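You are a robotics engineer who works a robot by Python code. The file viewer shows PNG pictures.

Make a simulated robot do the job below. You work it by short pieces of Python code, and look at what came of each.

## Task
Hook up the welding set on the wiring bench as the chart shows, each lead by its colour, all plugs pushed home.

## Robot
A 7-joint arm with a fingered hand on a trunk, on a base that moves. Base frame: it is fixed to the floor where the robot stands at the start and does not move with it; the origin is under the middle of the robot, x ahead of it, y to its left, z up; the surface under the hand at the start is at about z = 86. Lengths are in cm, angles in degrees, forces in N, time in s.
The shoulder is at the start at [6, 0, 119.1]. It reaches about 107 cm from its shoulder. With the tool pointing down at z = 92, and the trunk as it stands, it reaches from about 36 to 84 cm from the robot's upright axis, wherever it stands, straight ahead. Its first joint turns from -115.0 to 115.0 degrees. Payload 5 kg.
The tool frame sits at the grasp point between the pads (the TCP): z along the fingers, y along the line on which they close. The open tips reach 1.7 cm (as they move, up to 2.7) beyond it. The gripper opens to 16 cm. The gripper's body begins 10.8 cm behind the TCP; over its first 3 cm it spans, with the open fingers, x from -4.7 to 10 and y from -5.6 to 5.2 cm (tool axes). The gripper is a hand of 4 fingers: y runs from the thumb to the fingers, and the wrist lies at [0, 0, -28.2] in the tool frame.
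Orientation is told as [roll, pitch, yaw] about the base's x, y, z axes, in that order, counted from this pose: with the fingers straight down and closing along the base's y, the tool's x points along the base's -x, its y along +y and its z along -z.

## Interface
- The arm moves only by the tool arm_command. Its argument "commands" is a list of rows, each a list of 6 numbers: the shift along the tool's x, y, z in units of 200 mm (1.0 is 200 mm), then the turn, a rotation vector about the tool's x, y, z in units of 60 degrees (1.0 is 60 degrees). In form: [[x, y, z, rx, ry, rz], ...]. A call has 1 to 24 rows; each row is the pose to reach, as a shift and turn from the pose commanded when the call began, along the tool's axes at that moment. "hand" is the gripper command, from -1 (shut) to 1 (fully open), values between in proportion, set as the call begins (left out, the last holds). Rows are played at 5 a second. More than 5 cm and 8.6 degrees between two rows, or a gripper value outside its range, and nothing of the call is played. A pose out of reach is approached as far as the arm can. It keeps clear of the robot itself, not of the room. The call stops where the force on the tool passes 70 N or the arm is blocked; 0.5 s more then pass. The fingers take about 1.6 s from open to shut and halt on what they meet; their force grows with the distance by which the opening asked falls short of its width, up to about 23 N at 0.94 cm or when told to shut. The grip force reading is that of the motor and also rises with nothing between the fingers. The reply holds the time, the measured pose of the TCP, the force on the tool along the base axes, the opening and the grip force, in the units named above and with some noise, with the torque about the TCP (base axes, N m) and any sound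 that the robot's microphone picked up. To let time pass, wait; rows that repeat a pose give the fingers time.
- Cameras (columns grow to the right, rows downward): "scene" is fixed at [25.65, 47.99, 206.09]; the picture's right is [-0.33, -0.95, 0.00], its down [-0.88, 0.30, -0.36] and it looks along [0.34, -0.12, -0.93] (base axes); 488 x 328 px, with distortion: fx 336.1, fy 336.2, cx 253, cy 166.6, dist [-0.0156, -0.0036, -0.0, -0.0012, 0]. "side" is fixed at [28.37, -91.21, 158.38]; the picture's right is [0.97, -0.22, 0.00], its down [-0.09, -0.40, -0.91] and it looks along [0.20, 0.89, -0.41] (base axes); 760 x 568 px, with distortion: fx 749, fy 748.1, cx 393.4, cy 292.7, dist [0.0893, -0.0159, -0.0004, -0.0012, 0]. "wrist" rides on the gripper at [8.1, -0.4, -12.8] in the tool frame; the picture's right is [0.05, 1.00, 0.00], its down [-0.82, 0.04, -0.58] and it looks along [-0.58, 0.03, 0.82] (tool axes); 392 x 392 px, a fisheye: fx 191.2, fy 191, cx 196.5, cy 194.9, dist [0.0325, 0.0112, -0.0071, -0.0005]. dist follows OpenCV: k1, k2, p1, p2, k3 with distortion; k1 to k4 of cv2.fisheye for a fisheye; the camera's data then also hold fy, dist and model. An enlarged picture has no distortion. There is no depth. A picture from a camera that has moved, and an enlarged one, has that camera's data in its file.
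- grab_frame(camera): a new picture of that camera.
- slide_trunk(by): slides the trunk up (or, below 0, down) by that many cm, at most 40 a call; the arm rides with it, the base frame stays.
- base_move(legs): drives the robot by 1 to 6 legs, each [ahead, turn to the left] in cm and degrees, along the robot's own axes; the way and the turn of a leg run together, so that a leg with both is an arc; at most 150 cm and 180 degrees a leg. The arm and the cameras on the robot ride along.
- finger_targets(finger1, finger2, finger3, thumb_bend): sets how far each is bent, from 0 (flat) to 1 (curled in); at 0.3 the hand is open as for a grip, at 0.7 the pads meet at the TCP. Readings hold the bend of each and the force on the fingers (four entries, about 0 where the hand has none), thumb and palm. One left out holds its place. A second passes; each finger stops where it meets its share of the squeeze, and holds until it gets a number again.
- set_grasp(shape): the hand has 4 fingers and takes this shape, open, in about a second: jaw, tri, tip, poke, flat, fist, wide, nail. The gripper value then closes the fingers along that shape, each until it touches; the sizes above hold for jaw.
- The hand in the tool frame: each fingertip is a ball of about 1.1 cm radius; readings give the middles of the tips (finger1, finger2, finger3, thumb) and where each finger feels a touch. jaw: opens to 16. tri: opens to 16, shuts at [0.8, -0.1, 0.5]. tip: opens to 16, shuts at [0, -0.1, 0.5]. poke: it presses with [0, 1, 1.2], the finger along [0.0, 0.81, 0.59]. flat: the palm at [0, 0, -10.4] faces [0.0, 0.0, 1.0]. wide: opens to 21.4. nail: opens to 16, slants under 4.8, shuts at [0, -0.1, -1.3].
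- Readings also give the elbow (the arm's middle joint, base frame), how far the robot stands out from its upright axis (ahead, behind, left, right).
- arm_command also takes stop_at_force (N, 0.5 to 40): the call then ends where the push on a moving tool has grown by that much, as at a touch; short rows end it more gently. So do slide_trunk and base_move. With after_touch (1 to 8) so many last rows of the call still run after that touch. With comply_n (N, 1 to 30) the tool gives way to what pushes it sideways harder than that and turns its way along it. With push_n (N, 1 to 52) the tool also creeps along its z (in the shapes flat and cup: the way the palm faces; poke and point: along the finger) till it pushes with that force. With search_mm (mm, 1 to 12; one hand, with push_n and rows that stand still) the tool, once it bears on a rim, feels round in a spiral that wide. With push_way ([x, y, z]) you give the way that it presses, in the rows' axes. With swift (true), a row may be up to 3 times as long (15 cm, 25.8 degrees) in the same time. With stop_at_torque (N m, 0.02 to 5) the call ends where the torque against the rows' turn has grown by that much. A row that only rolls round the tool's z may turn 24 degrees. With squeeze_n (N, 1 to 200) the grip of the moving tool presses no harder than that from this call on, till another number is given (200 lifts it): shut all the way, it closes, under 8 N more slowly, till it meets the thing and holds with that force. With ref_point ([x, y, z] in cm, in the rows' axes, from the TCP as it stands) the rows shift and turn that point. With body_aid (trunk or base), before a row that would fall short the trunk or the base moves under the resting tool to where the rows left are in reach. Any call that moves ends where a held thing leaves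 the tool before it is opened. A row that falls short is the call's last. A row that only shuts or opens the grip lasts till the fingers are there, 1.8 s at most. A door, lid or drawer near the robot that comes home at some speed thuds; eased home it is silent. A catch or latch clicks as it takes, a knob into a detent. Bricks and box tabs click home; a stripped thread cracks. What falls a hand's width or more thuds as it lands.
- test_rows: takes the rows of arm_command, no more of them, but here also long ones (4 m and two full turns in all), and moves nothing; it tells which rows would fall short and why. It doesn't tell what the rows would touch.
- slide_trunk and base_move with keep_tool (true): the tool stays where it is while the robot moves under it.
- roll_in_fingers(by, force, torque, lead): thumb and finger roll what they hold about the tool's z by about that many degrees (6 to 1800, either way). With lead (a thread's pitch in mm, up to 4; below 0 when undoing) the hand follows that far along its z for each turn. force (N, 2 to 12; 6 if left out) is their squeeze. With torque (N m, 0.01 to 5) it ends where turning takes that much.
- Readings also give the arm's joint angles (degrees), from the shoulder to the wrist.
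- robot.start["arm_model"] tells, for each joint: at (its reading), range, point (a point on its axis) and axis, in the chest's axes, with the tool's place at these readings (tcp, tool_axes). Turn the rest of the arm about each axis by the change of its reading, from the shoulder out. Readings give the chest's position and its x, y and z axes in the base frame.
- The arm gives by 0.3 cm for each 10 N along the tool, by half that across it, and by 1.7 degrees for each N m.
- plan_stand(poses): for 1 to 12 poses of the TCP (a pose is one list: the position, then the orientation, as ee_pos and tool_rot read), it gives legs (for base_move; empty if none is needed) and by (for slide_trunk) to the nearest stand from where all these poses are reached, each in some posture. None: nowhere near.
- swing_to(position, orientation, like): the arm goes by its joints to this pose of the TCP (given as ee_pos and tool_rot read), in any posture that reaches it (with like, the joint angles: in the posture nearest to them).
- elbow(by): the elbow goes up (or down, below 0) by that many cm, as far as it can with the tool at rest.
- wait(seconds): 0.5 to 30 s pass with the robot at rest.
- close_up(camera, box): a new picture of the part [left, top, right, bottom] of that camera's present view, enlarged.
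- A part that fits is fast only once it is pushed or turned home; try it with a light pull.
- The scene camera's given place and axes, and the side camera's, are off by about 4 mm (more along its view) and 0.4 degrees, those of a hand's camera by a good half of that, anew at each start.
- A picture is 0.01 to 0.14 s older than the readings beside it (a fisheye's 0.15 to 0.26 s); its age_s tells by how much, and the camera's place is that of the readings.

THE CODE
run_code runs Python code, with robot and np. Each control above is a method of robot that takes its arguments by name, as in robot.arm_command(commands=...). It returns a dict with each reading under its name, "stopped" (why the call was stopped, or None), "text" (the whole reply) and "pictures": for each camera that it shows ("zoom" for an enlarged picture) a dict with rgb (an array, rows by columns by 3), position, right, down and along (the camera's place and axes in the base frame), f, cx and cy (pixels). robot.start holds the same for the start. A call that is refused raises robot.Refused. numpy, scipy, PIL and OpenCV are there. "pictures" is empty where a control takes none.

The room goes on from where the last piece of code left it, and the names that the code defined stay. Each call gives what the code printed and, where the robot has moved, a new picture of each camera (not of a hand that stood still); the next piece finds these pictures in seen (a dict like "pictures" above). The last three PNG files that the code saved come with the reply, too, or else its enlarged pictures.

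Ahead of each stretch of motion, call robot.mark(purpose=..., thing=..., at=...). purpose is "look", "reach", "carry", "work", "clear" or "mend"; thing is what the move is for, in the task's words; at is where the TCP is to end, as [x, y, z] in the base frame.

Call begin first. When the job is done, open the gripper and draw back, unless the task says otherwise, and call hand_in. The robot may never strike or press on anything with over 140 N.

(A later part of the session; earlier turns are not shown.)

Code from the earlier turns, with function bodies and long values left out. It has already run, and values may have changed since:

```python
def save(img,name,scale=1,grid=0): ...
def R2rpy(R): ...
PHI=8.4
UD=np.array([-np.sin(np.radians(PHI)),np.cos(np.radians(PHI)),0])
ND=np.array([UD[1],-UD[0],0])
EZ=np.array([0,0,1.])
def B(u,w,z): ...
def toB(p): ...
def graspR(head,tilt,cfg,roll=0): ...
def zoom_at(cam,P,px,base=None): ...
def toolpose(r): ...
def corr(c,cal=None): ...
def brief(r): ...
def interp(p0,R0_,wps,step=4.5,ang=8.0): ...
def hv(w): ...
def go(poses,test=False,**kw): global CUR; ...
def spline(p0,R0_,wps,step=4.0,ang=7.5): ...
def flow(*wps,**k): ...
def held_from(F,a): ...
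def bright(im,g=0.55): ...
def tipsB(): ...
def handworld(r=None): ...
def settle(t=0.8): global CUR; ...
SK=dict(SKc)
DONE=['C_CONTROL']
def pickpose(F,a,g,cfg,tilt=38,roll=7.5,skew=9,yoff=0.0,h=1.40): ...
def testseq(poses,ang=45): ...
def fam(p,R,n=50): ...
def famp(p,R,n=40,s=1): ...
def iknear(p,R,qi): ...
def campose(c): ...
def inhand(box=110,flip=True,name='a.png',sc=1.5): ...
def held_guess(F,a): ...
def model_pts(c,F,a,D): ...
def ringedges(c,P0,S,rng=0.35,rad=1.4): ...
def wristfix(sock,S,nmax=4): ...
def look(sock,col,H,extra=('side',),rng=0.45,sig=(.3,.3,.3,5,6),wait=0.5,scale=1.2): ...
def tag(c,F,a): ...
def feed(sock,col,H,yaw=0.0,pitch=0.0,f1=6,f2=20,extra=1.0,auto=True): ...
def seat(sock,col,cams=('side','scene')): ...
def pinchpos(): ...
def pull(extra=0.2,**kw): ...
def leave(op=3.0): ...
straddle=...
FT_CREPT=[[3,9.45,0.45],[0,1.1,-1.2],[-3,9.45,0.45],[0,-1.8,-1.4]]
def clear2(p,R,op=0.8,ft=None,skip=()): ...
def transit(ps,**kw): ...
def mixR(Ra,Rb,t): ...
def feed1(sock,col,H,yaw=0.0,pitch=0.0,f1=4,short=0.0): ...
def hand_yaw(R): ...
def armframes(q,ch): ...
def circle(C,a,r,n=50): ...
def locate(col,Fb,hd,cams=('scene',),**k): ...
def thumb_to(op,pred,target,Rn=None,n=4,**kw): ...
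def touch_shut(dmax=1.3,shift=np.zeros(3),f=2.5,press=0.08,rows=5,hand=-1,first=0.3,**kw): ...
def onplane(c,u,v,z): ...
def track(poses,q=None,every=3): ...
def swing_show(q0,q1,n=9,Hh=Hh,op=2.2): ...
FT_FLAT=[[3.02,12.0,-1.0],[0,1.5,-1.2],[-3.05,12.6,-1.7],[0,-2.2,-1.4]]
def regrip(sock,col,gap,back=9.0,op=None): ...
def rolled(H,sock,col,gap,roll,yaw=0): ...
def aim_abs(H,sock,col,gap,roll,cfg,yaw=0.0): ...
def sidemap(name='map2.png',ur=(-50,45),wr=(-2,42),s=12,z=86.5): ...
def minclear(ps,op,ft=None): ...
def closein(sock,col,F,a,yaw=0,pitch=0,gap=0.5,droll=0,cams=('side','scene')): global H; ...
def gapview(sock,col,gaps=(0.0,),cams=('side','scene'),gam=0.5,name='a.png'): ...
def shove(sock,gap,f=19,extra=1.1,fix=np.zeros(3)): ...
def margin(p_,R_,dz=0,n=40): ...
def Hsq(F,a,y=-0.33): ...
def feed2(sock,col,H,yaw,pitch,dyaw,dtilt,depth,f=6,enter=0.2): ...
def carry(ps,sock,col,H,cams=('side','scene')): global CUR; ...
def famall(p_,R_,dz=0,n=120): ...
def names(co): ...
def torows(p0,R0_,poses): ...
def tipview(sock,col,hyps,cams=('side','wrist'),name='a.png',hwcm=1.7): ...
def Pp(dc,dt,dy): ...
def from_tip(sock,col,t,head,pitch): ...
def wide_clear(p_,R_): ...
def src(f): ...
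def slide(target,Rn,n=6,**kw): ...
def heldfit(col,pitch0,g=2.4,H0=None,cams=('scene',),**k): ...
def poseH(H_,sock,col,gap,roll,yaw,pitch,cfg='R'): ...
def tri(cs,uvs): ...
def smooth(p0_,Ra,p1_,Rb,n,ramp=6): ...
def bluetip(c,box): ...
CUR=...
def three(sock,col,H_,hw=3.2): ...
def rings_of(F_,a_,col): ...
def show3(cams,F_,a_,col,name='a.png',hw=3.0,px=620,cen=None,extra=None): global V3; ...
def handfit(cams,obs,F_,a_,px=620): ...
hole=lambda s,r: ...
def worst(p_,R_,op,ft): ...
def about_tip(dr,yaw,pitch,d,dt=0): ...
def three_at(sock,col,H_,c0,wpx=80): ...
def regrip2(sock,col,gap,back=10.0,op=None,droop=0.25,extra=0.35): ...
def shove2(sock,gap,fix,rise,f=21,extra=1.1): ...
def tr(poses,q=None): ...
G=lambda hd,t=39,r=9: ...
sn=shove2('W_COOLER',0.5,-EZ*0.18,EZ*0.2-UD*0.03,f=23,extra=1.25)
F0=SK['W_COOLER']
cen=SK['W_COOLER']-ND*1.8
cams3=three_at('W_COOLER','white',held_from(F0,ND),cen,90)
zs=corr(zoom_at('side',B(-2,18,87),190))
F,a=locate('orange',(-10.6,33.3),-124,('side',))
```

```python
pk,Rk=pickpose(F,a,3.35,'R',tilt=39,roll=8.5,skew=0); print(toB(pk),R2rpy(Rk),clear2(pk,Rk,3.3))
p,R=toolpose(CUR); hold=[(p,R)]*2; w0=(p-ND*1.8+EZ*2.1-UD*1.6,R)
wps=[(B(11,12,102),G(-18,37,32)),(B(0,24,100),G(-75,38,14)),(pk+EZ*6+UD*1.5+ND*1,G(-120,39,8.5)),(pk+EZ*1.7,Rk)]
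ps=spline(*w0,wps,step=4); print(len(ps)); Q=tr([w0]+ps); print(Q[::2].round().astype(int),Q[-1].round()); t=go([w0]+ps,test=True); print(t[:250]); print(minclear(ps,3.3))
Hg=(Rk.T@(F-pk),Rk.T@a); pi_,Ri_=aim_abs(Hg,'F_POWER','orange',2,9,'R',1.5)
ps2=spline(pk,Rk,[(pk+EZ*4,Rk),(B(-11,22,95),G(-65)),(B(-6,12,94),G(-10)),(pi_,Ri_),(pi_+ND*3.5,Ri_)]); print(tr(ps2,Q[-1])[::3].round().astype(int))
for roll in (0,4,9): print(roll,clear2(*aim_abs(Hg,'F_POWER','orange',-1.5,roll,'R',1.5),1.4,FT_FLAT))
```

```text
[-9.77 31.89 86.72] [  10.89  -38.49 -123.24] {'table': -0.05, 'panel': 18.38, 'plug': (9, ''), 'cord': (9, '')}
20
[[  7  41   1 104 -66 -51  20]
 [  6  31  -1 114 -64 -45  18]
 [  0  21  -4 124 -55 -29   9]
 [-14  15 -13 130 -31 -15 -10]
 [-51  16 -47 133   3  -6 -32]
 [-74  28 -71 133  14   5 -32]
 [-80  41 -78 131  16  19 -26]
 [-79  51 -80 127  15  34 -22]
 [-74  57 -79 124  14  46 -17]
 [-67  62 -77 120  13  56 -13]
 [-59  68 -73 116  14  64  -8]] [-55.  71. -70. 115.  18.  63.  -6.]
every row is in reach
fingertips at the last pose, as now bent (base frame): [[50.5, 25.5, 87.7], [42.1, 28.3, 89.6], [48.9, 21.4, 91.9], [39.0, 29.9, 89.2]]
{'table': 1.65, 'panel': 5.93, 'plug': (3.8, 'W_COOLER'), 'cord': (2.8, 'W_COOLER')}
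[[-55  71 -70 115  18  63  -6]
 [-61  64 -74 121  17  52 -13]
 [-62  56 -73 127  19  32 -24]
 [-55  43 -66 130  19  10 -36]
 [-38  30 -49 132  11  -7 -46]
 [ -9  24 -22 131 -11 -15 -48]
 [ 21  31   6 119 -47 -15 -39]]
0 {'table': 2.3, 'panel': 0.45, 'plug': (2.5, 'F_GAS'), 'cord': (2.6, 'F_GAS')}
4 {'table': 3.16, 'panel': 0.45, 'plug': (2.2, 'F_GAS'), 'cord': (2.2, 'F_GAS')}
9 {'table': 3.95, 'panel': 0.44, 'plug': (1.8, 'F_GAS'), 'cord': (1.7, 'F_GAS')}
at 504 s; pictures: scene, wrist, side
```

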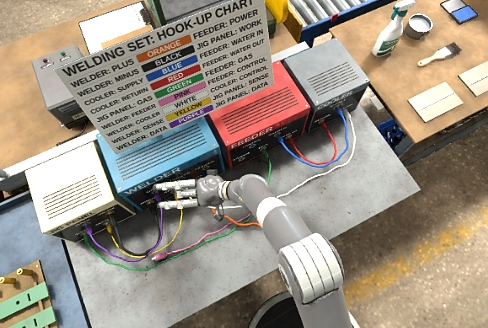

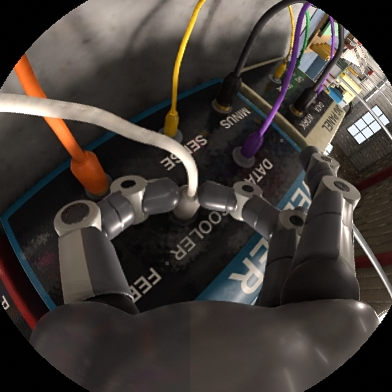

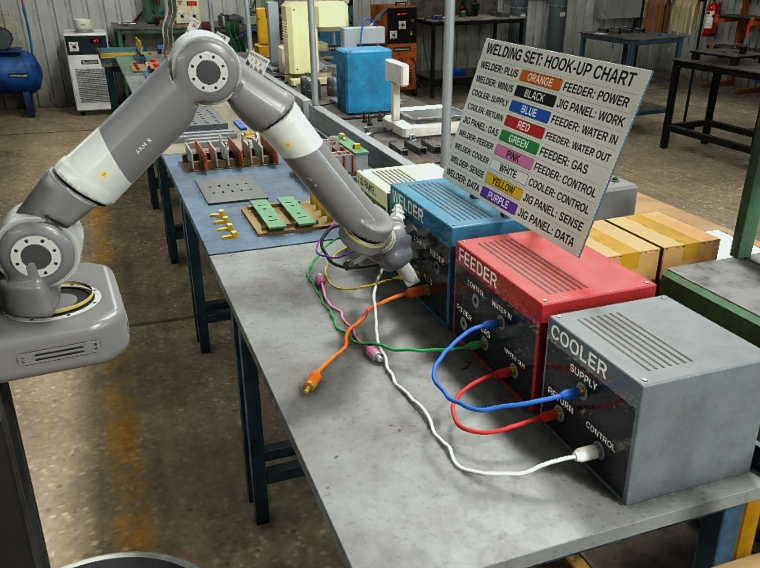

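```python
def cost(Q): return np.abs(np.diff(Q,axis=0)).sum(0)
res=[]
for t1 in (22,28,34,45,55):
  for t2 in (20,26,32,38,50,60):
    w_=[(B(11,12,102),G(-18,t1,30)),(B(0,24,100),G(-70,t2,14)),(pk+EZ*6+UD*1.5+ND*1,G(-118,39,8.5)),(pk+EZ*1.7,Rk)]
    ps=spline(*w0,w_,step=4); Q=tr([w0]+ps); c=cost(Q); res.append((c[0]+c[2]+0.3*(c[4]+c[6]),t1,t2,len(ps),Q[-1].round().astype(int).tolist(),c.round().astype(int).tolist(),round(np.abs(np.diff(Q,axis=0)).max())))
for r_ in sorted(res)[:8]: print(r_)
```

```text
(np.float64(98.30874493430548), 34, 26, 20, [-23, 41, -25, 115, -40, 58, 45], [48, 62, 28, 45, 33, 117, 42], 10)
(np.float64(151.7083019895153), 34, 20, 20, [10, 38, 14, 115, -70, 73, 60], [59, 60, 54, 43, 54, 132, 75], 15)
(np.float64(213.42883417828781), 34, 32, 20, [-44, 53, -52, 115, -9, 54, 21], [103, 68, 78, 46, 61, 111, 46], 19)
(np.float64(242.27760285555257), 34, 38, 20, [-49, 60, -60, 115, 3, 56, 10], [115, 73, 88, 47, 73, 111, 56], 22)
(np.float64(249.6833227961024), 45, 20, 20, [-56, 73, -71, 115, 20, 64, -9], [96, 86, 89, 47, 102, 118, 115], 17)
(np.float64(260.05145084783567), 55, 60, 21, [-13, 38, -14, 115, 164, -62, -95], [101, 42, 49, 54, 233, 48, 135], 19)
(np.float64(262.50201487220266), 34, 50, 20, [-54, 69, -68, 115, 15, 61, -4], [125, 80, 91, 49, 87, 116, 69], 24)
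(np.float64(265.45873770368854), 28, 50, 21, [-39, 48, -45, 115, -19, 54, 29], [124, 66, 92, 48, 101, 112, 63], 35)
at 504 s; pictures: none, as the robot has not moved
```

```python
wps=[(B(11,12,102),G(-18,34,30)),(B(0,24,100),G(-70,24.5,14)),(pk+EZ*6+UD*1.5+ND*1,G(-118,39,8.5)),(pk+EZ*1.7,Rk)]
ps=spline(*w0,wps,step=4); Q=tr([w0]+ps); print(cost(Q).round(),Q[-1].round(),minclear(ps,3.3)); print(go([w0]+ps,test=True)[:60])
robot.mark(purpose='clear',thing='white plug',at=w0[0].tolist())
go(hold+interp(p,R,[(*w0,1.6)]),hand=hv(3.3))
if not CUR['stopped']:
    robot.mark(purpose='reach',thing='other orange plug',at=pk.tolist())
    ps=flow(*wps,step=4); print(cost(tr(ps)).round()); transit(ps); print(tipsB().round(2),toB(CUR['elbow']))
    settle(0.3); F,a=locate('orange',toB(F)[:2],-124.8,('scene','side')); straddle(F,a,'orange')
    gapview('W_COOLER','white',(0.0,),name='b.png')
```

```text
[ 32.  61.  15.  44.  28. 121.  43.] [-14.  38. -14. 115. -50.  62.  51.] {'table': 1.65, 'panel': 5.85, 'plug': (3.8, 'W_COOLER'), 'cord': (2.8, 'W_COOLER')}
every row is in reach
fingertips at the last pose, as now be
t 507.0 stop None | B [16.62  4.62 99.67] rot [54.4, -29.6, -12.4] F [0.0, -0.1, 0.0] M [-0.02, 0.01, 0.03] w 3.41 g 0.0 q [  9  37   1 108 -68 -52  21]
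    ["joints allow a turn about the tool's z of: [150.0, -290.0]"]
[ 30.  57.  14.  40.  25. 119.  42.]
t 512.0 stop None | B [-9.88 31.74 88.46] rot [10.4, -38.5, -123.0] F [0.5, 0.1, 0.3] M [0.0, -0.01, -0.02] w 3.34 g 0.1 q [ -2  38  -1 115 -59  67  55]
    ["joints allow a turn about the tool's z of: [210.0, -230.0]"]
[[-14.35  20.09  89.16]
 [-10.67  29.23  89.8 ]
 [-17.92  22.71  93.2 ]
 [ -7.38  33.78  89.09]] [  5.33  45.98 143.08]
orange face B [-11.61  33.63  87.07] head -124.5 pitch 0.1 sd [0.01 0.01 0.01 0.19 0.32] n [61, 61] {}
at 512 s; pictures: scene, wrist, side, fit.png, a.png, b.png
```

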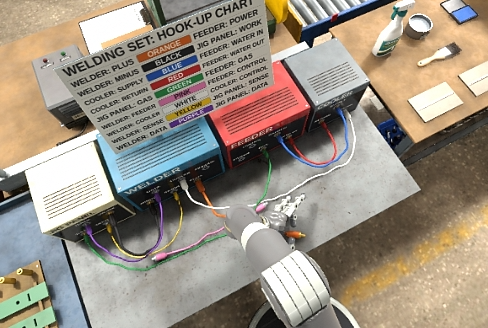

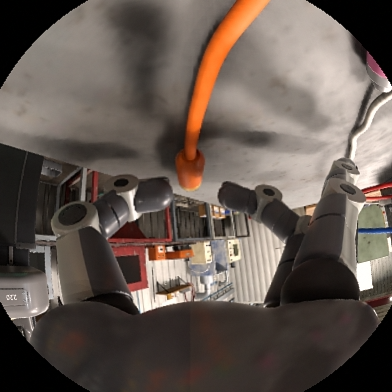

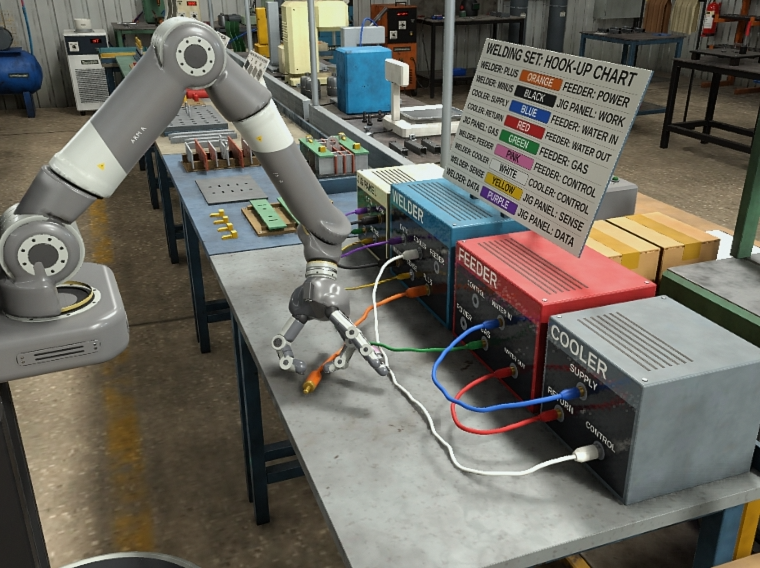

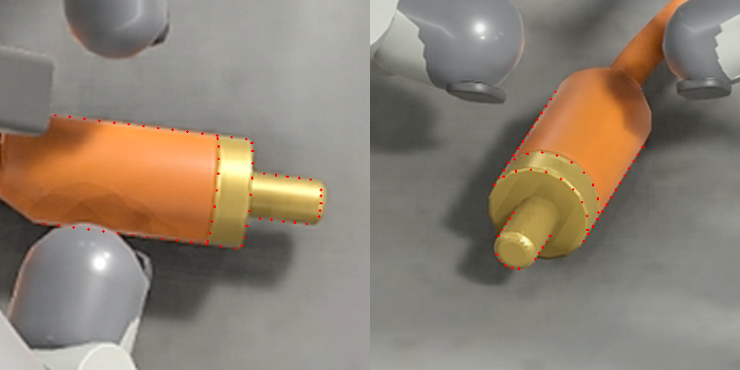

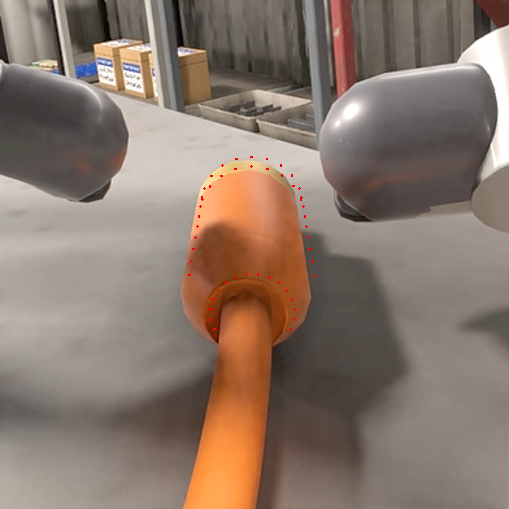

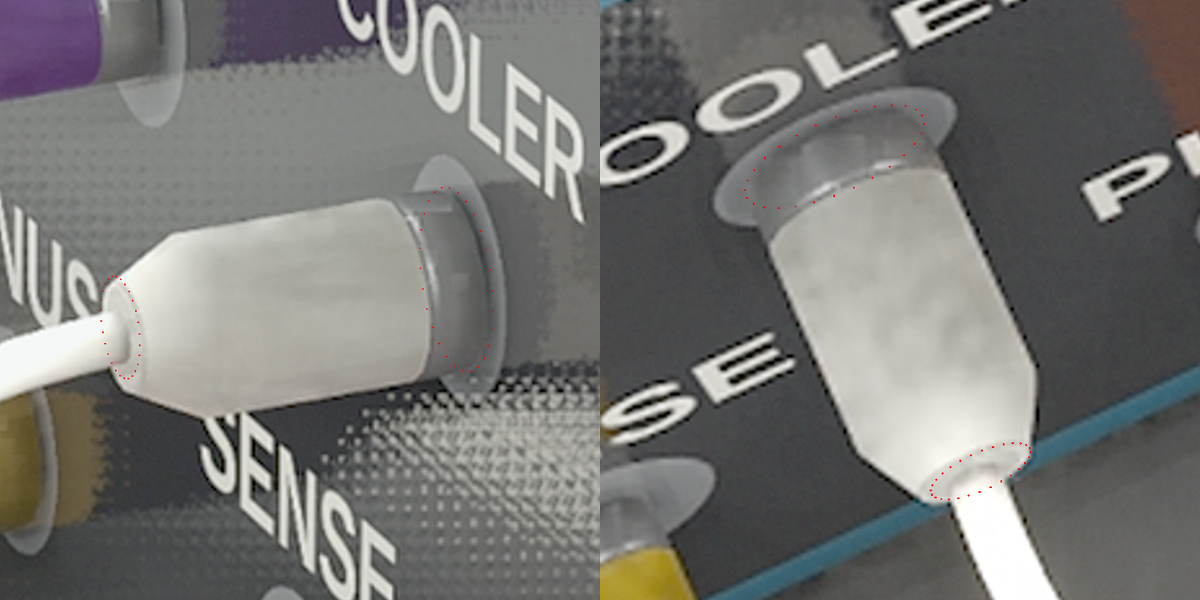

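```python
touch_shut(dmax=2.6,first=0.8)
settle(0.3); F,a=locate('orange',toB(F)[:2],-124.5,('scene','side'))
print(held_from(F,a)); inhand()
H=Hsq(F,a,y=-0.3); pp,RR=toolpose(CUR); pi_,Ri_=aim_abs(H,'F_POWER','orange',2,9,'R',1.5); res=[]
for t1 in (27,33,39,45):
  for t2 in (27,31,35,39,44):
    w_=[(pp+EZ*3.5,G(-120,39)),(B(-12,24,94),G(-75,t1)),(B(-7.5,13.5,94.5),G(-18,t2)),(pi_,Ri_)]
    ps=flow(*w_,step=3.2,ang=7.5); Q=tr(ps+interp(pi_,Ri_,[(pi_+ND*3.5,Ri_,1)])); c=cost(Q); res.append((round(c[0]+c[2]+0.3*(c[4]+c[6])),t1,t2,len(ps),Q[-1].round().astype(int).tolist(),c.round().astype(int).tolist(),round(np.abs(np.diff(Q,axis=0)).max())))
for r_ in sorted(res)[:8]: print(r_)
```

```text
t 514.0 stop stopped in row 7: the force on the tool changed by as much as was asked; the commanded pose now lies on the row's line, as far along as the tool got | B [-9.75 31.7  86.75] rot [10.3, -38.5, -123.0] F [0.0, 0.3, 0.8] M [0.03, 0.05, 0.03] w 3.33 g 0.1 q [ -2  40  -1 114 -59  65  57]
    ['touch: [-, -, -, [0.81, -3.06, -0.19]]', "joints allow a turn about the tool's z of: [210.0, -230.0]", "stopped in row 7: the force on the tool changed by as much as was asked; the commanded pose now lies on the row's line, as far along as the tool got"]
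[87.43 88.09 91.47 87.42] [0.0, 0.0, 0.1, 0.1, 1.0, 0.0]
t 516.1 stop None | B [-9.73 31.66 86.76] rot [11.1, -38.4, -123.4] F [0.6, -0.3, 3.4] M [-0.07, -0.36, 0.06] w 1.33 g 22.8 q [ -3  40  -1 115 -60  65  58]
    ['mean force: [0.35, 0.24, 1.03]', 'touch: [[3.58, 11.04, 0.32], [-0.17, 0.95, -0.59], -, [-0.12, -1.4, -0.74]]', "joints allow a turn about the tool's z of: [210.0, -230.0]"]
[[3.01, 11.18, -0.37], [0.0, 1.59, -1.2], [-3.0, 10.25, -0.01], [-0.02, -2.12, -1.41]] [3.5, 18.0, 0.0, 0.1, 18.3, 0.0] [0.12, 0.72, 0.21, 0.56]
[[-9.93 30.06 87.92]
 [-7.72 33.02 87.54]]
orange face B [-11.67  33.4   87.09] head -125.4 pitch -0.1 sd [0.01 0.01 0.01 0.25 0.36] n [48, 54] {}
(array([-2.08, -0.36,  1.05]), array([-0.78, -0.01,  0.62]))
(114, 33, 31, 18, [22, 41, 9, 103, -87, -13, -5], [33, 40, 26, 41, 91, 88, 92], 28)
(147, 33, 35, 18, [38, 44, 28, 103, -158, -1, 51], [53, 43, 46, 43, 103, 67, 55], 13)
(151, 39, 31, 18, [37, 44, 27, 103, -132, -2, 25], [60, 42, 54, 43, 80, 84, 42], 18)
(151, 39, 35, 18, [38, 44, 28, 103, -159, -1, 52], [56, 42, 49, 45, 105, 67, 49], 12)
(155, 33, 39, 18, [38, 44, 29, 103, -161, -1, 54], [54, 43, 47, 45, 108, 67, 74], 15)
(156, 27, 31, 19, [26, 41, 14, 103, -91, -10, -6], [59, 41, 50, 38, 54, 84, 102], 12)
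(156, 45, 31, 19, [37, 44, 28, 103, -147, -1, 40], [64, 41, 54, 45, 93, 80, 34], 14)
(157, 45, 27, 19, [8, 41, -10, 103, -79, -24, -1], [50, 38, 48, 44, 100, 96, 98], 21)
at 516 s; pictures: scene, wrist, side, fit.png, a.png
```

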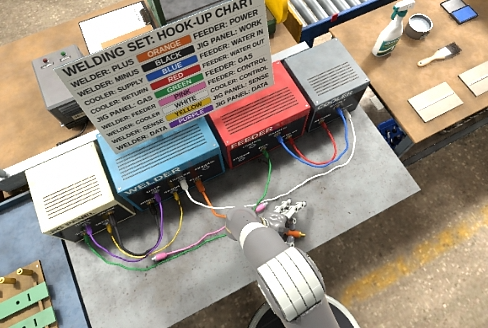

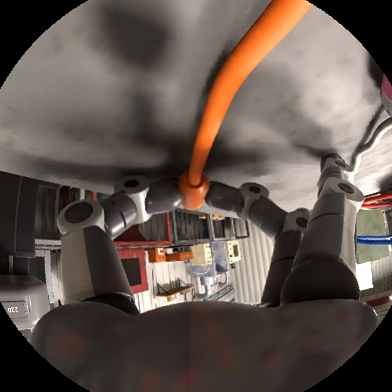

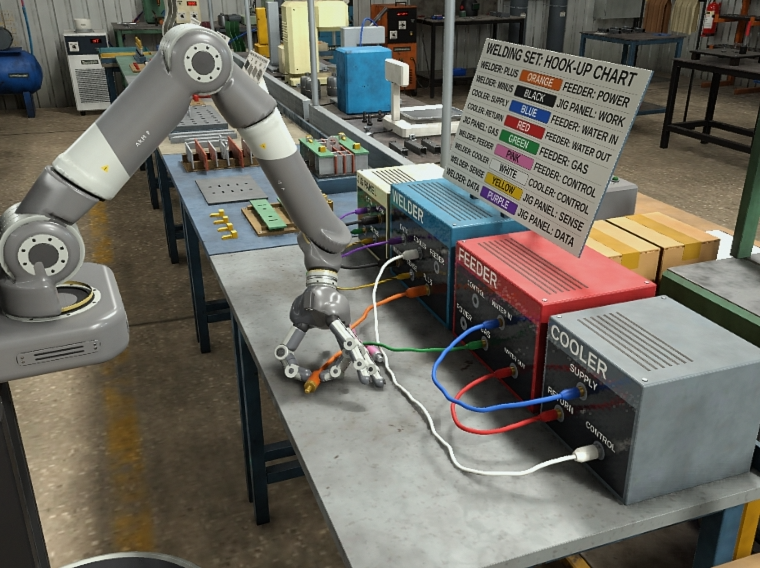

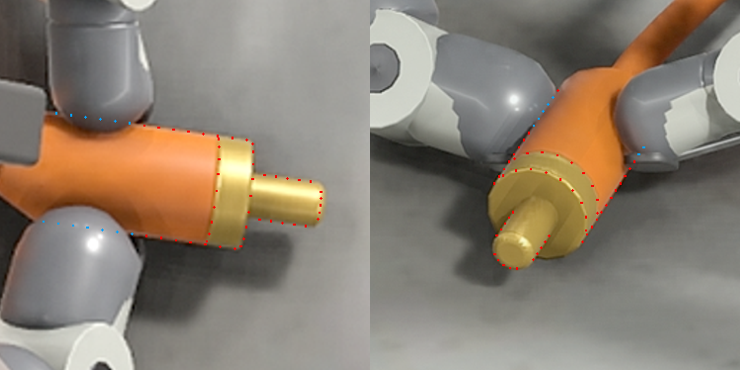

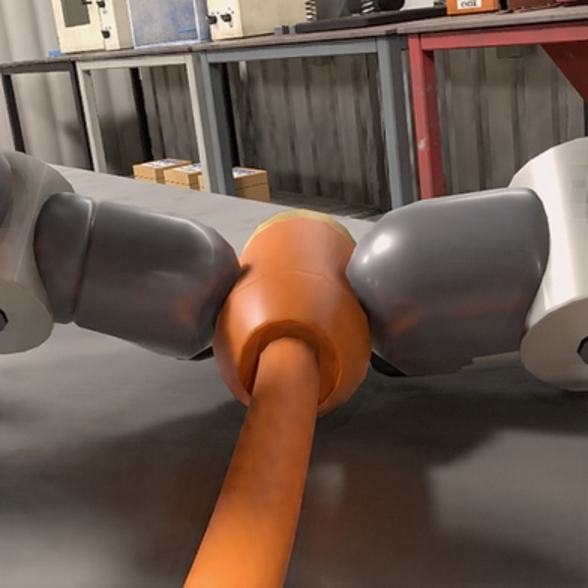

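```python
res=[]
for t1 in (25,28,31,34):
  for t2 in (23,25,27,29,31):
    w_=[(pp+EZ*3.5,G(-120,38)),(B(-12,24,94.5),G(-75,t1)),(B(-7.5,13.5,94.5),G(-18,t2)),(pi_,Ri_)]
    ps=flow(*w_,step=3.2,ang=7.5); Q=tr(ps+interp(pi_,Ri_,[(pi_+ND*3.5,Ri_,1)])); c=cost(Q); res.append((round(c[0]+c[2]+0.3*(c[4]+c[6])),t1,t2,len(ps),Q[-1].round().astype(int).tolist(),c.round().astype(int).tolist(),round(np.abs(np.diff(Q,axis=0)).max())))
for r_ in res: print(r_)
```

```text
(172, 25, 23, 19, [40, 45, 32, 103, -58, 2, -53], [65, 46, 60, 36, 37, 82, 119], 11)
(168, 25, 25, 19, [40, 46, 32, 103, -62, 2, -49], [65, 46, 59, 36, 34, 81, 112], 11)
(164, 25, 27, 19, [41, 46, 33, 103, -67, 3, -44], [64, 47, 58, 36, 34, 82, 105], 11)
(165, 25, 29, 19, [42, 47, 35, 103, -77, 4, -37], [65, 47, 59, 36, 37, 86, 99], 11)
(149, 25, 31, 19, [27, 42, 15, 103, -92, -9, -5], [56, 43, 47, 37, 49, 82, 103], 10)
(176, 28, 23, 19, [40, 46, 32, 103, -59, 2, -52], [66, 46, 61, 37, 42, 84, 119], 13)
(173, 28, 25, 19, [41, 46, 32, 103, -63, 3, -48], [66, 46, 61, 37, 40, 84, 112], 13)
(171, 28, 27, 19, [41, 46, 33, 103, -69, 3, -43], [66, 46, 61, 37, 39, 85, 105], 13)
(175, 28, 29, 19, [43, 47, 36, 103, -79, 5, -35], [68, 47, 64, 38, 43, 89, 100], 13)
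(157, 28, 31, 19, [26, 41, 13, 103, -90, -10, -6], [59, 42, 51, 38, 56, 84, 102], 13)
(181, 31, 23, 19, [40, 46, 32, 103, -60, 2, -51], [67, 45, 62, 38, 53, 87, 119], 14)
(179, 31, 25, 19, [41, 46, 32, 103, -64, 3, -47], [67, 45, 62, 38, 52, 86, 112], 15)
(178, 31, 27, 19, [41, 46, 33, 103, -70, 3, -42], [68, 46, 63, 39, 52, 87, 105], 15)
(187, 31, 29, 19, [44, 47, 37, 103, -81, 6, -34], [72, 47, 68, 39, 58, 93, 102], 16)
(170, 31, 31, 18, [25, 41, 12, 103, -89, -11, -6], [61, 41, 56, 40, 74, 89, 102], 20)
(187, 34, 23, 19, [40, 46, 32, 103, -60, 2, -51], [68, 45, 65, 39, 63, 89, 119], 16)
(186, 34, 25, 19, [41, 46, 33, 103, -65, 3, -47], [69, 45, 65, 39, 63, 88, 112], 17)
(186, 34, 27, 19, [41, 46, 34, 103, -71, 3, -41], [69, 45, 66, 40, 65, 89, 105], 17)
(201, 34, 29, 18, [44, 48, 37, 103, -82, 6, -33], [74, 47, 73, 40, 75, 99, 103], 20)
(134, 34, 31, 18, [27, 42, 14, 103, -91, -10, -6], [40, 41, 35, 41, 101, 92, 99], 31)
at 516 s; pictures: none, as the robot has not moved
```

```python
res=[]
for t1,r1 in ((26,9),(30,9),(26,16),(30,16),(34,16)):
  for t2 in (30,34,38):
   for r2 in (14,20):
    w_=[(pp+EZ*3.5,G(-120,38)),(B(-12,24,94.5),G(-75,t1,r1)),(B(-7.5,13.5,94.5),G(-18,t2,r2)),(pi_,Ri_)]
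    ps=flow(*w_,step=3.2,ang=7.5); Q=tr(ps+interp(pi_,Ri_,[(pi_+ND*3.5,Ri_,1)])); c=cost(Q); res.append((round(c[0]+c[2]+0.3*(c[4]+c[6])),t1,r1,t2,r2,len(ps),Q[-1].round().astype(int).tolist(),c.round().astype(int).tolist(),round(np.abs(np.diff(Q,axis=0)).max())))
for r_ in sorted(res)[:12]: print(r_)
```

```text
(99, 30, 9, 30, 14, 19, [21, 41, 7, 103, -86, -14, -5], [28, 42, 17, 40, 79, 86, 100], 19)
(147, 30, 16, 30, 14, 19, [38, 44, 28, 103, -153, -1, 46], [53, 47, 50, 47, 98, 80, 47], 11)
(150, 26, 16, 30, 14, 19, [37, 44, 27, 103, -133, -2, 27], [56, 49, 53, 46, 81, 85, 56], 12)
(150, 34, 16, 30, 14, 19, [38, 44, 28, 103, -159, -1, 52], [53, 46, 51, 49, 104, 79, 49], 11)
(154, 30, 9, 34, 14, 18, [38, 44, 29, 103, -162, -1, 54], [55, 45, 47, 42, 106, 66, 71], 19)
(154, 30, 16, 34, 14, 18, [38, 44, 29, 103, -161, -1, 54], [53, 47, 49, 48, 107, 66, 65], 15)
(155, 26, 16, 34, 14, 19, [38, 44, 29, 103, -160, -1, 53], [55, 49, 48, 46, 105, 66, 67], 17)
(159, 34, 16, 34, 14, 18, [38, 44, 28, 103, -159, -1, 52], [55, 45, 51, 49, 105, 66, 70], 13)
(160, 30, 9, 30, 20, 19, [37, 44, 28, 103, -142, -2, 35], [65, 46, 48, 42, 89, 81, 67], 17)
(171, 26, 16, 30, 20, 19, [38, 44, 28, 103, -158, -1, 51], [68, 49, 54, 46, 103, 79, 62], 19)
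(172, 26, 9, 34, 14, 19, [38, 44, 28, 103, -153, -1, 45], [62, 46, 55, 41, 102, 66, 81], 23)
(172, 30, 16, 38, 14, 18, [38, 44, 29, 103, -161, -1, 53], [61, 47, 54, 49, 108, 66, 81], 16)
at 516 s; pictures: none, as the robot has not moved
```

```python
wps=[(pp+EZ*3.5,G(-120,38)),(B(-12,24,94.5),G(-75,30,9)),(B(-7.5,13.5,94.5),G(-18,29.7,13)),(pi_,Ri_)]
ps=flow(*wps,step=3.2,ang=7.5); print(tr(ps)[-1].round()); t=go(ps+[(pi_+ND*3.6,Ri_)],test=True); print(t[:60]); mc=minclear(ps[1:],1.4,FT_CREPT); print(mc)
if t.startswith('every'): F,a=carry(ps,'F_POWER','orange',H)
```

```text
[ 29.  38.  15. 110. -71. -11. -27.]
every row is in reach
fingertips at the last pose, as now be
{'table': 2.74, 'panel': 2.27, 'plug': (3.8, 'F_GAS'), 'cord': (2.1, 'F_GAS')}
t 520.4 stop None | B [-5.03  5.3  90.29] rot [10.8, -37.2, 2.8] F [-0.4, 0.2, 0.3] M [0.03, -0.07, -0.03] w 1.33 g 17.4 q [ 35  40  23 110 -67  -5 -36]
    ['touch: [-, [-0.12, 0.93, -0.65], -, [-0.14, -1.27, -0.65]]', "joints allow a turn about the tool's z of: [360.0, -240.0]"]
[[3.02, 10.77, -0.08], [0.0, 1.59, -1.2], [-2.97, 9.54, 0.51], [-0.02, -2.12, -1.41]] [0.0, 17.8, 0.0, 0.0, 18.3, 0.0]
[[3.02, 11.71, -0.77], [0.0, 1.59, -1.2], [-3.04, 12.34, -1.35], [-0.02, -2.12, -1.41]] [0.0, 10.0, 0.0, 0.0, 10.4, 0.1]
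rings [('F_POWER', 30), ('F_CONTROL', 46)] fix [-0.02  0.07  0.03 -0.03 -0.02 -0.04] rms 0.01
orange face B [-5.29  2.9  90.66] head 0.4 pitch 0.5 sd [0.01 0.01 0.01 0.13 0.13] n [37, 41, 46] {}
tip - socket (u,w,z) [ 0.21  1.82 -0.33]
at 522 s; pictures: scene, wrist, side, fit.png
```

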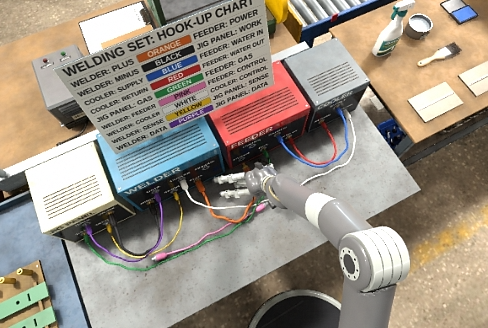

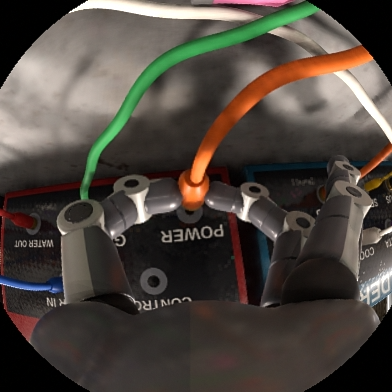

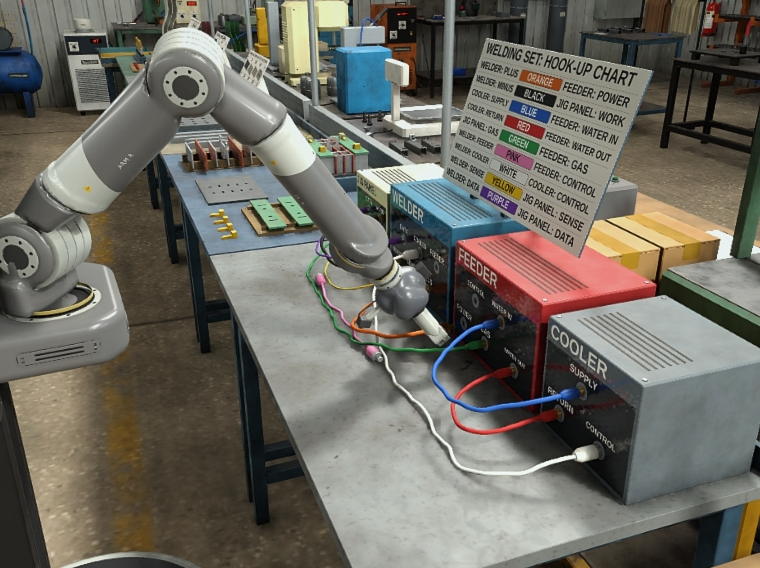

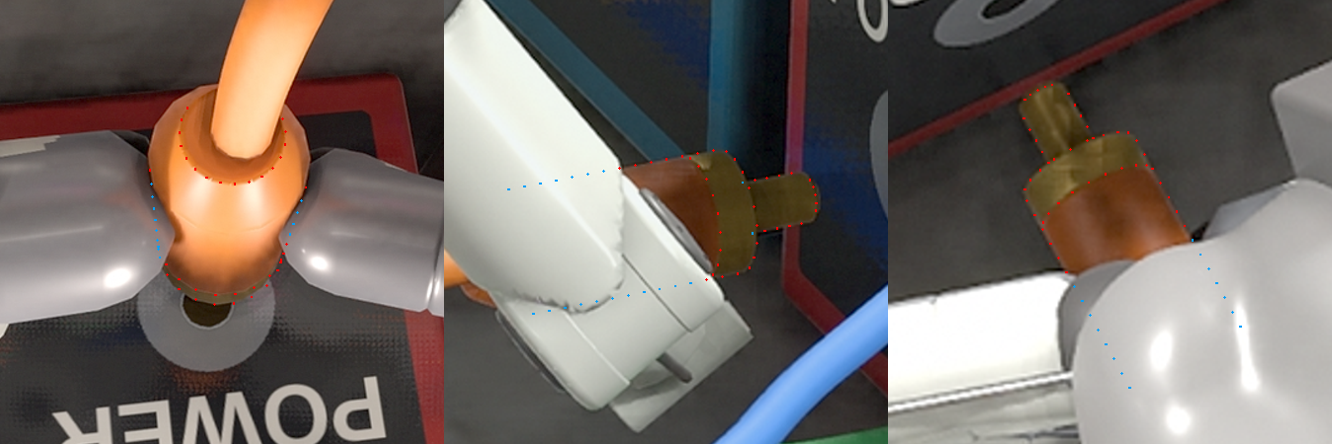

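```python
print(CUR['bend'] if 'bend' in CUR else None)
H=held_from(F,a); robot.mark(purpose='carry',thing='orange plug to F_POWER',at=(toolpose(CUR)[0]+ND*1.3).tolist())
CUR=robot.finger_targets(finger2=0.9,thumb_bend=0.8); brief(CUR); print(CUR['fingertips'],CUR['finger forces'],CUR['bend'])
F,a,_=look('F_POWER','orange',H,('side','scene'),wait=0.1); print(held_from(F,a),H)
```

```text
[0.09, 0.72, 0.04, 0.56]
t 523.1 stop None | B [-4.99  5.3  90.31] rot [10.8, -37.4, 2.9] F [-0.4, 0.5, -0.1] M [0.0, -0.02, 0.0] w 13.07 g 0.1 q [ 34  40  22 110 -67  -5 -36]
    ['mean force: [0.1, 0.07, -0.13]']
[[2.97, 12.59, -1.71], [0.05, 1.01, -0.88], [-3.04, 12.34, -1.35], [0.06, -1.66, -0.49]] [0.0, 0.1, 0.0, 0.0, 0.0, 0.0] [0.0, 0.73, 0.04, 0.64]
rings [('F_POWER', 22), ('F_CONTROL', 48)] fix [ 0.08  0.04  0.04 -0.    0.08 -0.09] rms 0.01
orange face B [-5.17  2.77 90.55] head -0.8 pitch -0.5 sd [0.01 0.02 0.01 0.27 0.17] n [15, 33, 14] {}
tip - socket (u,w,z) [ 0.3   1.69 -0.46]
(array([-2.24, -0.19,  1.27]), array([-0.79, -0.03,  0.61])) (array([-2.2 , -0.28,  1.06]), array([-0.8 , -0.01,  0.6 ]))
at 523 s; pictures: scene, wrist, side, fit.png
```

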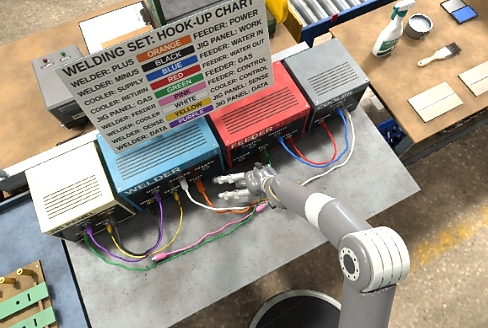

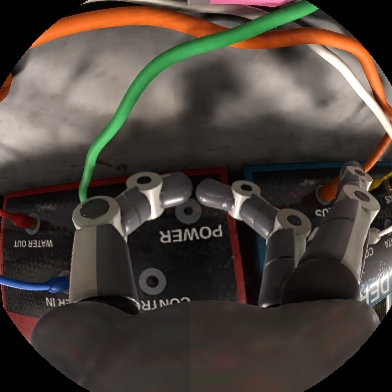

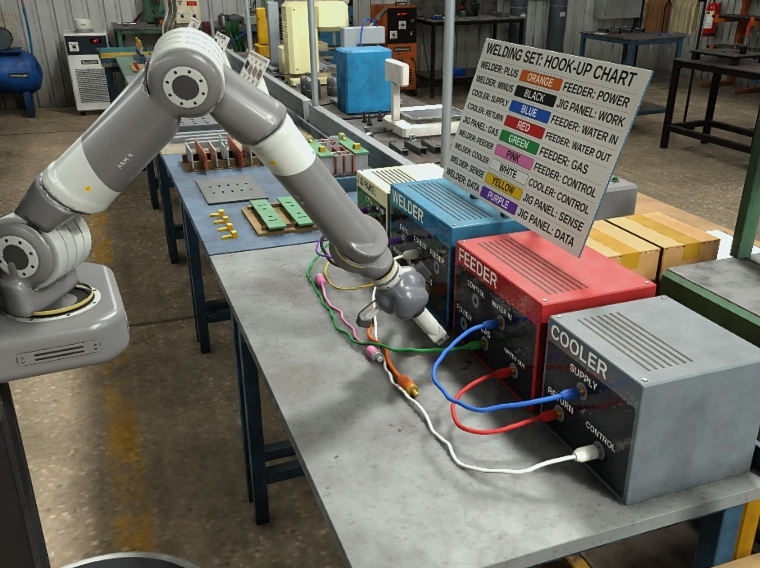

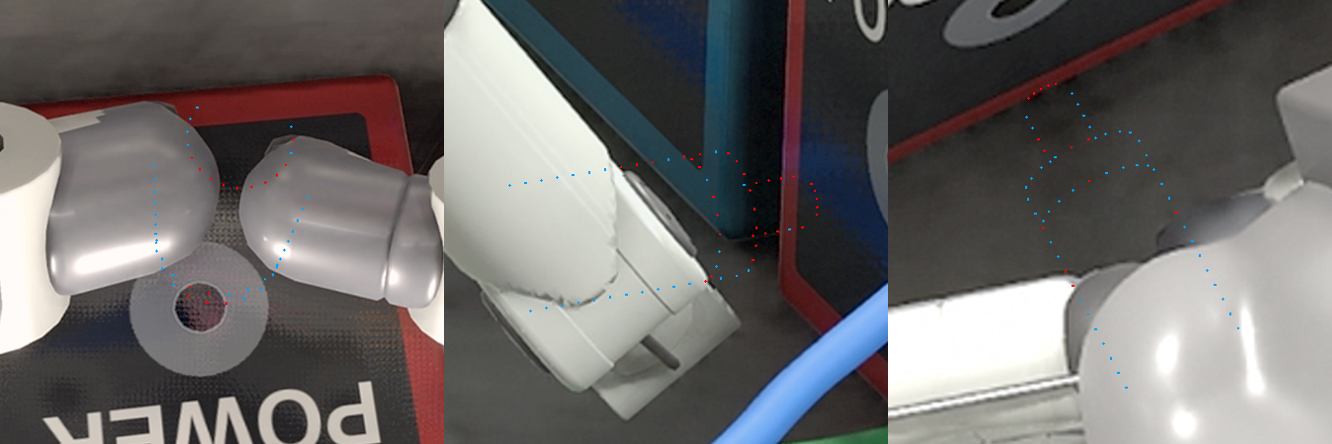

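```python
sidemap('map2.png',ur=(-40,30),s=15)
zs=corr(zoom_at('side',B(-12,15,87),190)); save(bright(zs['rgb'],0.8),'b.png',1.4)
zc=corr(zoom_at('scene',B(-8,15,87),130)); save(bright(zc['rgb'],0.8),'c.png',2)
```

```text
at 523 s; pictures: map2.png, b.png, c.png
```

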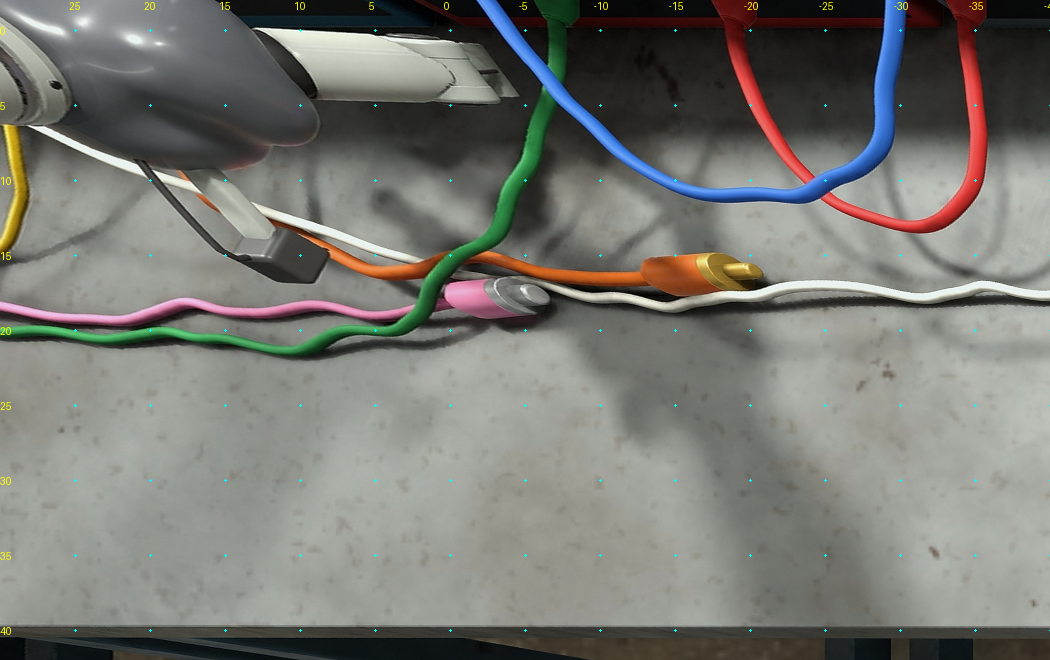

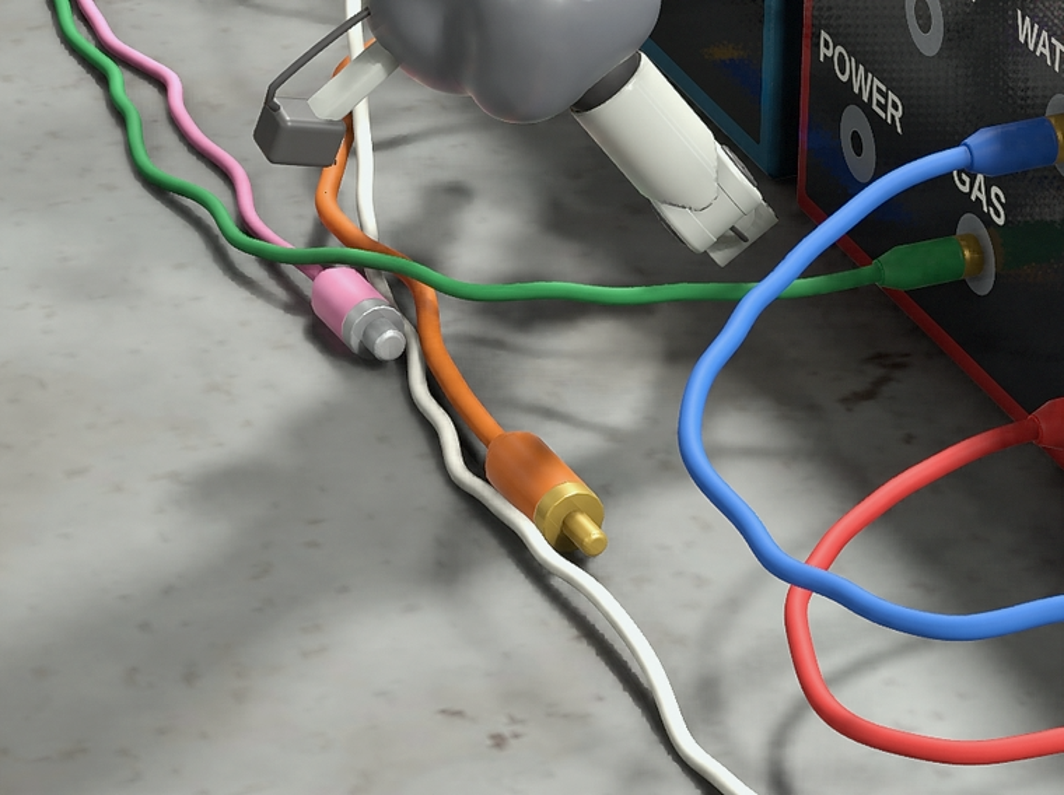

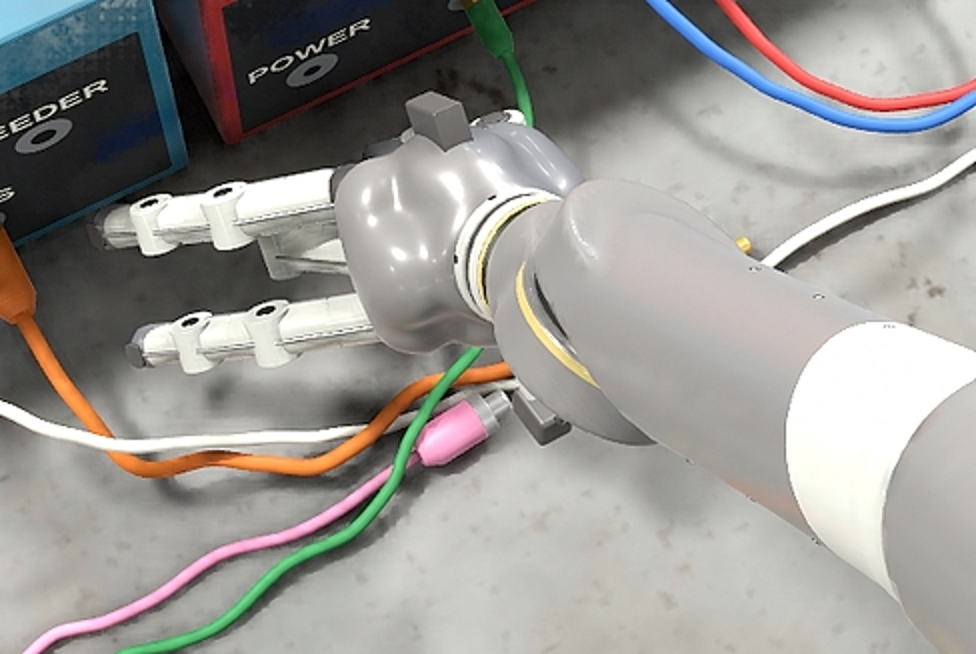

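```python
F,a=locate('orange',(-19.2,16.8),-92,('side',))
hdp=np.degrees(np.arctan2(a[1],a[0]))-PHI
pk,Rk=pickpose(F,a,3.3,'F',tilt=38,roll=10.5,skew=4); print(toB(pk),R2rpy(Rk),clear2(pk,Rk,3.3))
for nm,v in (('cam',[8.8,-0.4,-13.6]),('f1',[3,12.4,-1.4]),('f3',[-3,12.4,-1.4]),('td',[0,-5.4,-1.7]),('tk',[0,-7.5,-5.9]),('box',[-6,0,-14.5])): print(nm,toB(pk+Rk@np.array(v)).round(1))
p,R=toolpose(CUR); GF=lambda hd,t=38,r=9: graspR(PHI+hd,t,'F',r)
wps=[(B(-6,9,95),mixR(R,Rk,0.12)),(B(-11,15.5,98),mixR(R,Rk,0.6)),(pk+EZ*6.5+UD*0.5-ND*0.7,Rk),(pk+EZ*2.0,Rk)]
ps=flow(*wps,step=3.5); Q=tr(ps); print(Q[::2].round().astype(int),Q[-1].round()); print(go(ps,test=True)[:200]); print(minclear(ps,3.3))
Hg=(Rk.T@(F-pk),Rk.T@a)
for roll in (0,5,10):
    pi_,Ri_=aim_abs(Hg,'F_POWER','orange',2,roll,'F',-1.5)
    ps2=spline(pk,Rk,[(pk+EZ*4,Rk),(B(-11,14,95),GF(-50,36,8)),(B(-6.5,10,93.5),GF(-12,38,roll)),(pi_,Ri_),(pi_+ND*3.5,Ri_)],step=3); Q2=tr(ps2,Q[-1]); print(roll,Q2[::3].round().astype(int),Q2[-1].round(),clear2(pi_+ND*3.5,Ri_,1.4,FT_FLAT),clear2(pi_,Ri_,1.4,FT_CREPT))
```

```text
orange face B [-18.94  16.53  87.1 ] head -85.4 pitch -0.0 sd [0.01 0.05 0.02 0.48 0.5 ] n [54] {}
[-16.48  17.2   86.8 ] [ 13.24  37.25 107.14] {'table': -0.14, 'panel': 7.36, 'plug': (4.5, 'F_GAS'), 'cord': (0.3, 'F_GAS')}
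cam [-15.   13.9 102.6]
f1 [-18.1  28.8  92. ]
f3 [-13.4  29.6  88.3]
td [-15.4  11.7  87.1]
tk [-12.8   9.   90. ]
box [-2.8 15.9 94.4]
[[  34   40   22  110  -67   -5  -36]
 [  62   47   60  109  -70   30  -74]
 [  63   48   64  105  -67   46  -96]
 [  60   47   64  101  -67   59 -114]
 [  56   46   61   97  -70   71 -130]
 [  50   45   56   94  -75   80 -143]
 [  44   45   51   93  -80   87 -155]
 [  39   46   46   93  -87   91 -164]
 [  34   48   40   95  -94   93 -171]
 [  31   54   37   93  -99   91 -170]] [  31.   54.   37.   93.  -99.   91. -170.]
every row is in reach
fingertips at the last pose, as now bent (base frame): [[45.1, 20.3, 94.1], [55.7, 23.9, 89.6], [44.0, 24.7, 90.2], [58.2, 24.1, 88.8]]
{'table': 1.86, 'panel': 5.98, 'plug': (4.5, 'F_GAS'), 'cord': (0.7, 'F_GAS')}
0 [[  31   54   37   93  -99   91 -170]
 [  25   43   28  102  -90   76 -172]
 [  12   30   12  112  -83   50 -172]
 [  10   28    7  118  -90   28 -172]
 [  22   29   14  120 -131   12 -145]
 [  15   39    6  105 -127    2 -148]] [  15.   39.    6.  105. -127.    2. -148.] {'table': 3.0, 'panel': 0.75, 'plug': (2.1, 'F_GAS'), 'cord': (0.5, 'F_GAS')} {'table': 1.32, 'panel': 3.15, 'plug': (0.0, 'F_GAS'), 'cord': (-0.0, 'F_GAS')}
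5 [[  31   54   37   93  -99   91 -170]
 [  25   43   28  102  -90   76 -172]
 [  12   30   12  112  -83   50 -172]
 [   6   28    3  118  -90   30 -172]
 [  13   29    6  119 -123   14 -153]
 [   7   39   -1  105 -120    5 -155]] [   7.   39.   -1.  105. -120.    5. -155.] {'table': 4.11, 'panel': 0.74, 'plug': (2.5, 'F_WIN'), 'cord': (1.0, 'F_GAS')} {'table': 2.17, 'panel': 3.14, 'plug': (0.6, 'F_GAS'), 'cord': (-0.1, 'F_GAS')}
10 [[  31   54   37   93  -99   91 -170]
 [  25   43   28  102  -90   76 -172]
 [  12   30   12  112  -83   50 -172]
 [   2   29    0  118  -90   31 -172]
 [  -2   30   -8  119 -118   13 -154]
 [  -2   40  -10  105 -120    6 -153]] [  -2.   40.  -10.  105. -120.    6. -153.] {'table': 3.97, 'panel': 0.73, 'plug': (1.9, 'F_WIN'), 'cord': (1.7, 'F_GAS')} {'table': 3.04, 'panel': 3.14, 'plug': (1.3, 'F_GAS'), 'cord': (-0.4, 'F_GAS')}
at 523 s; pictures: scene, wrist, side, fit.png
```

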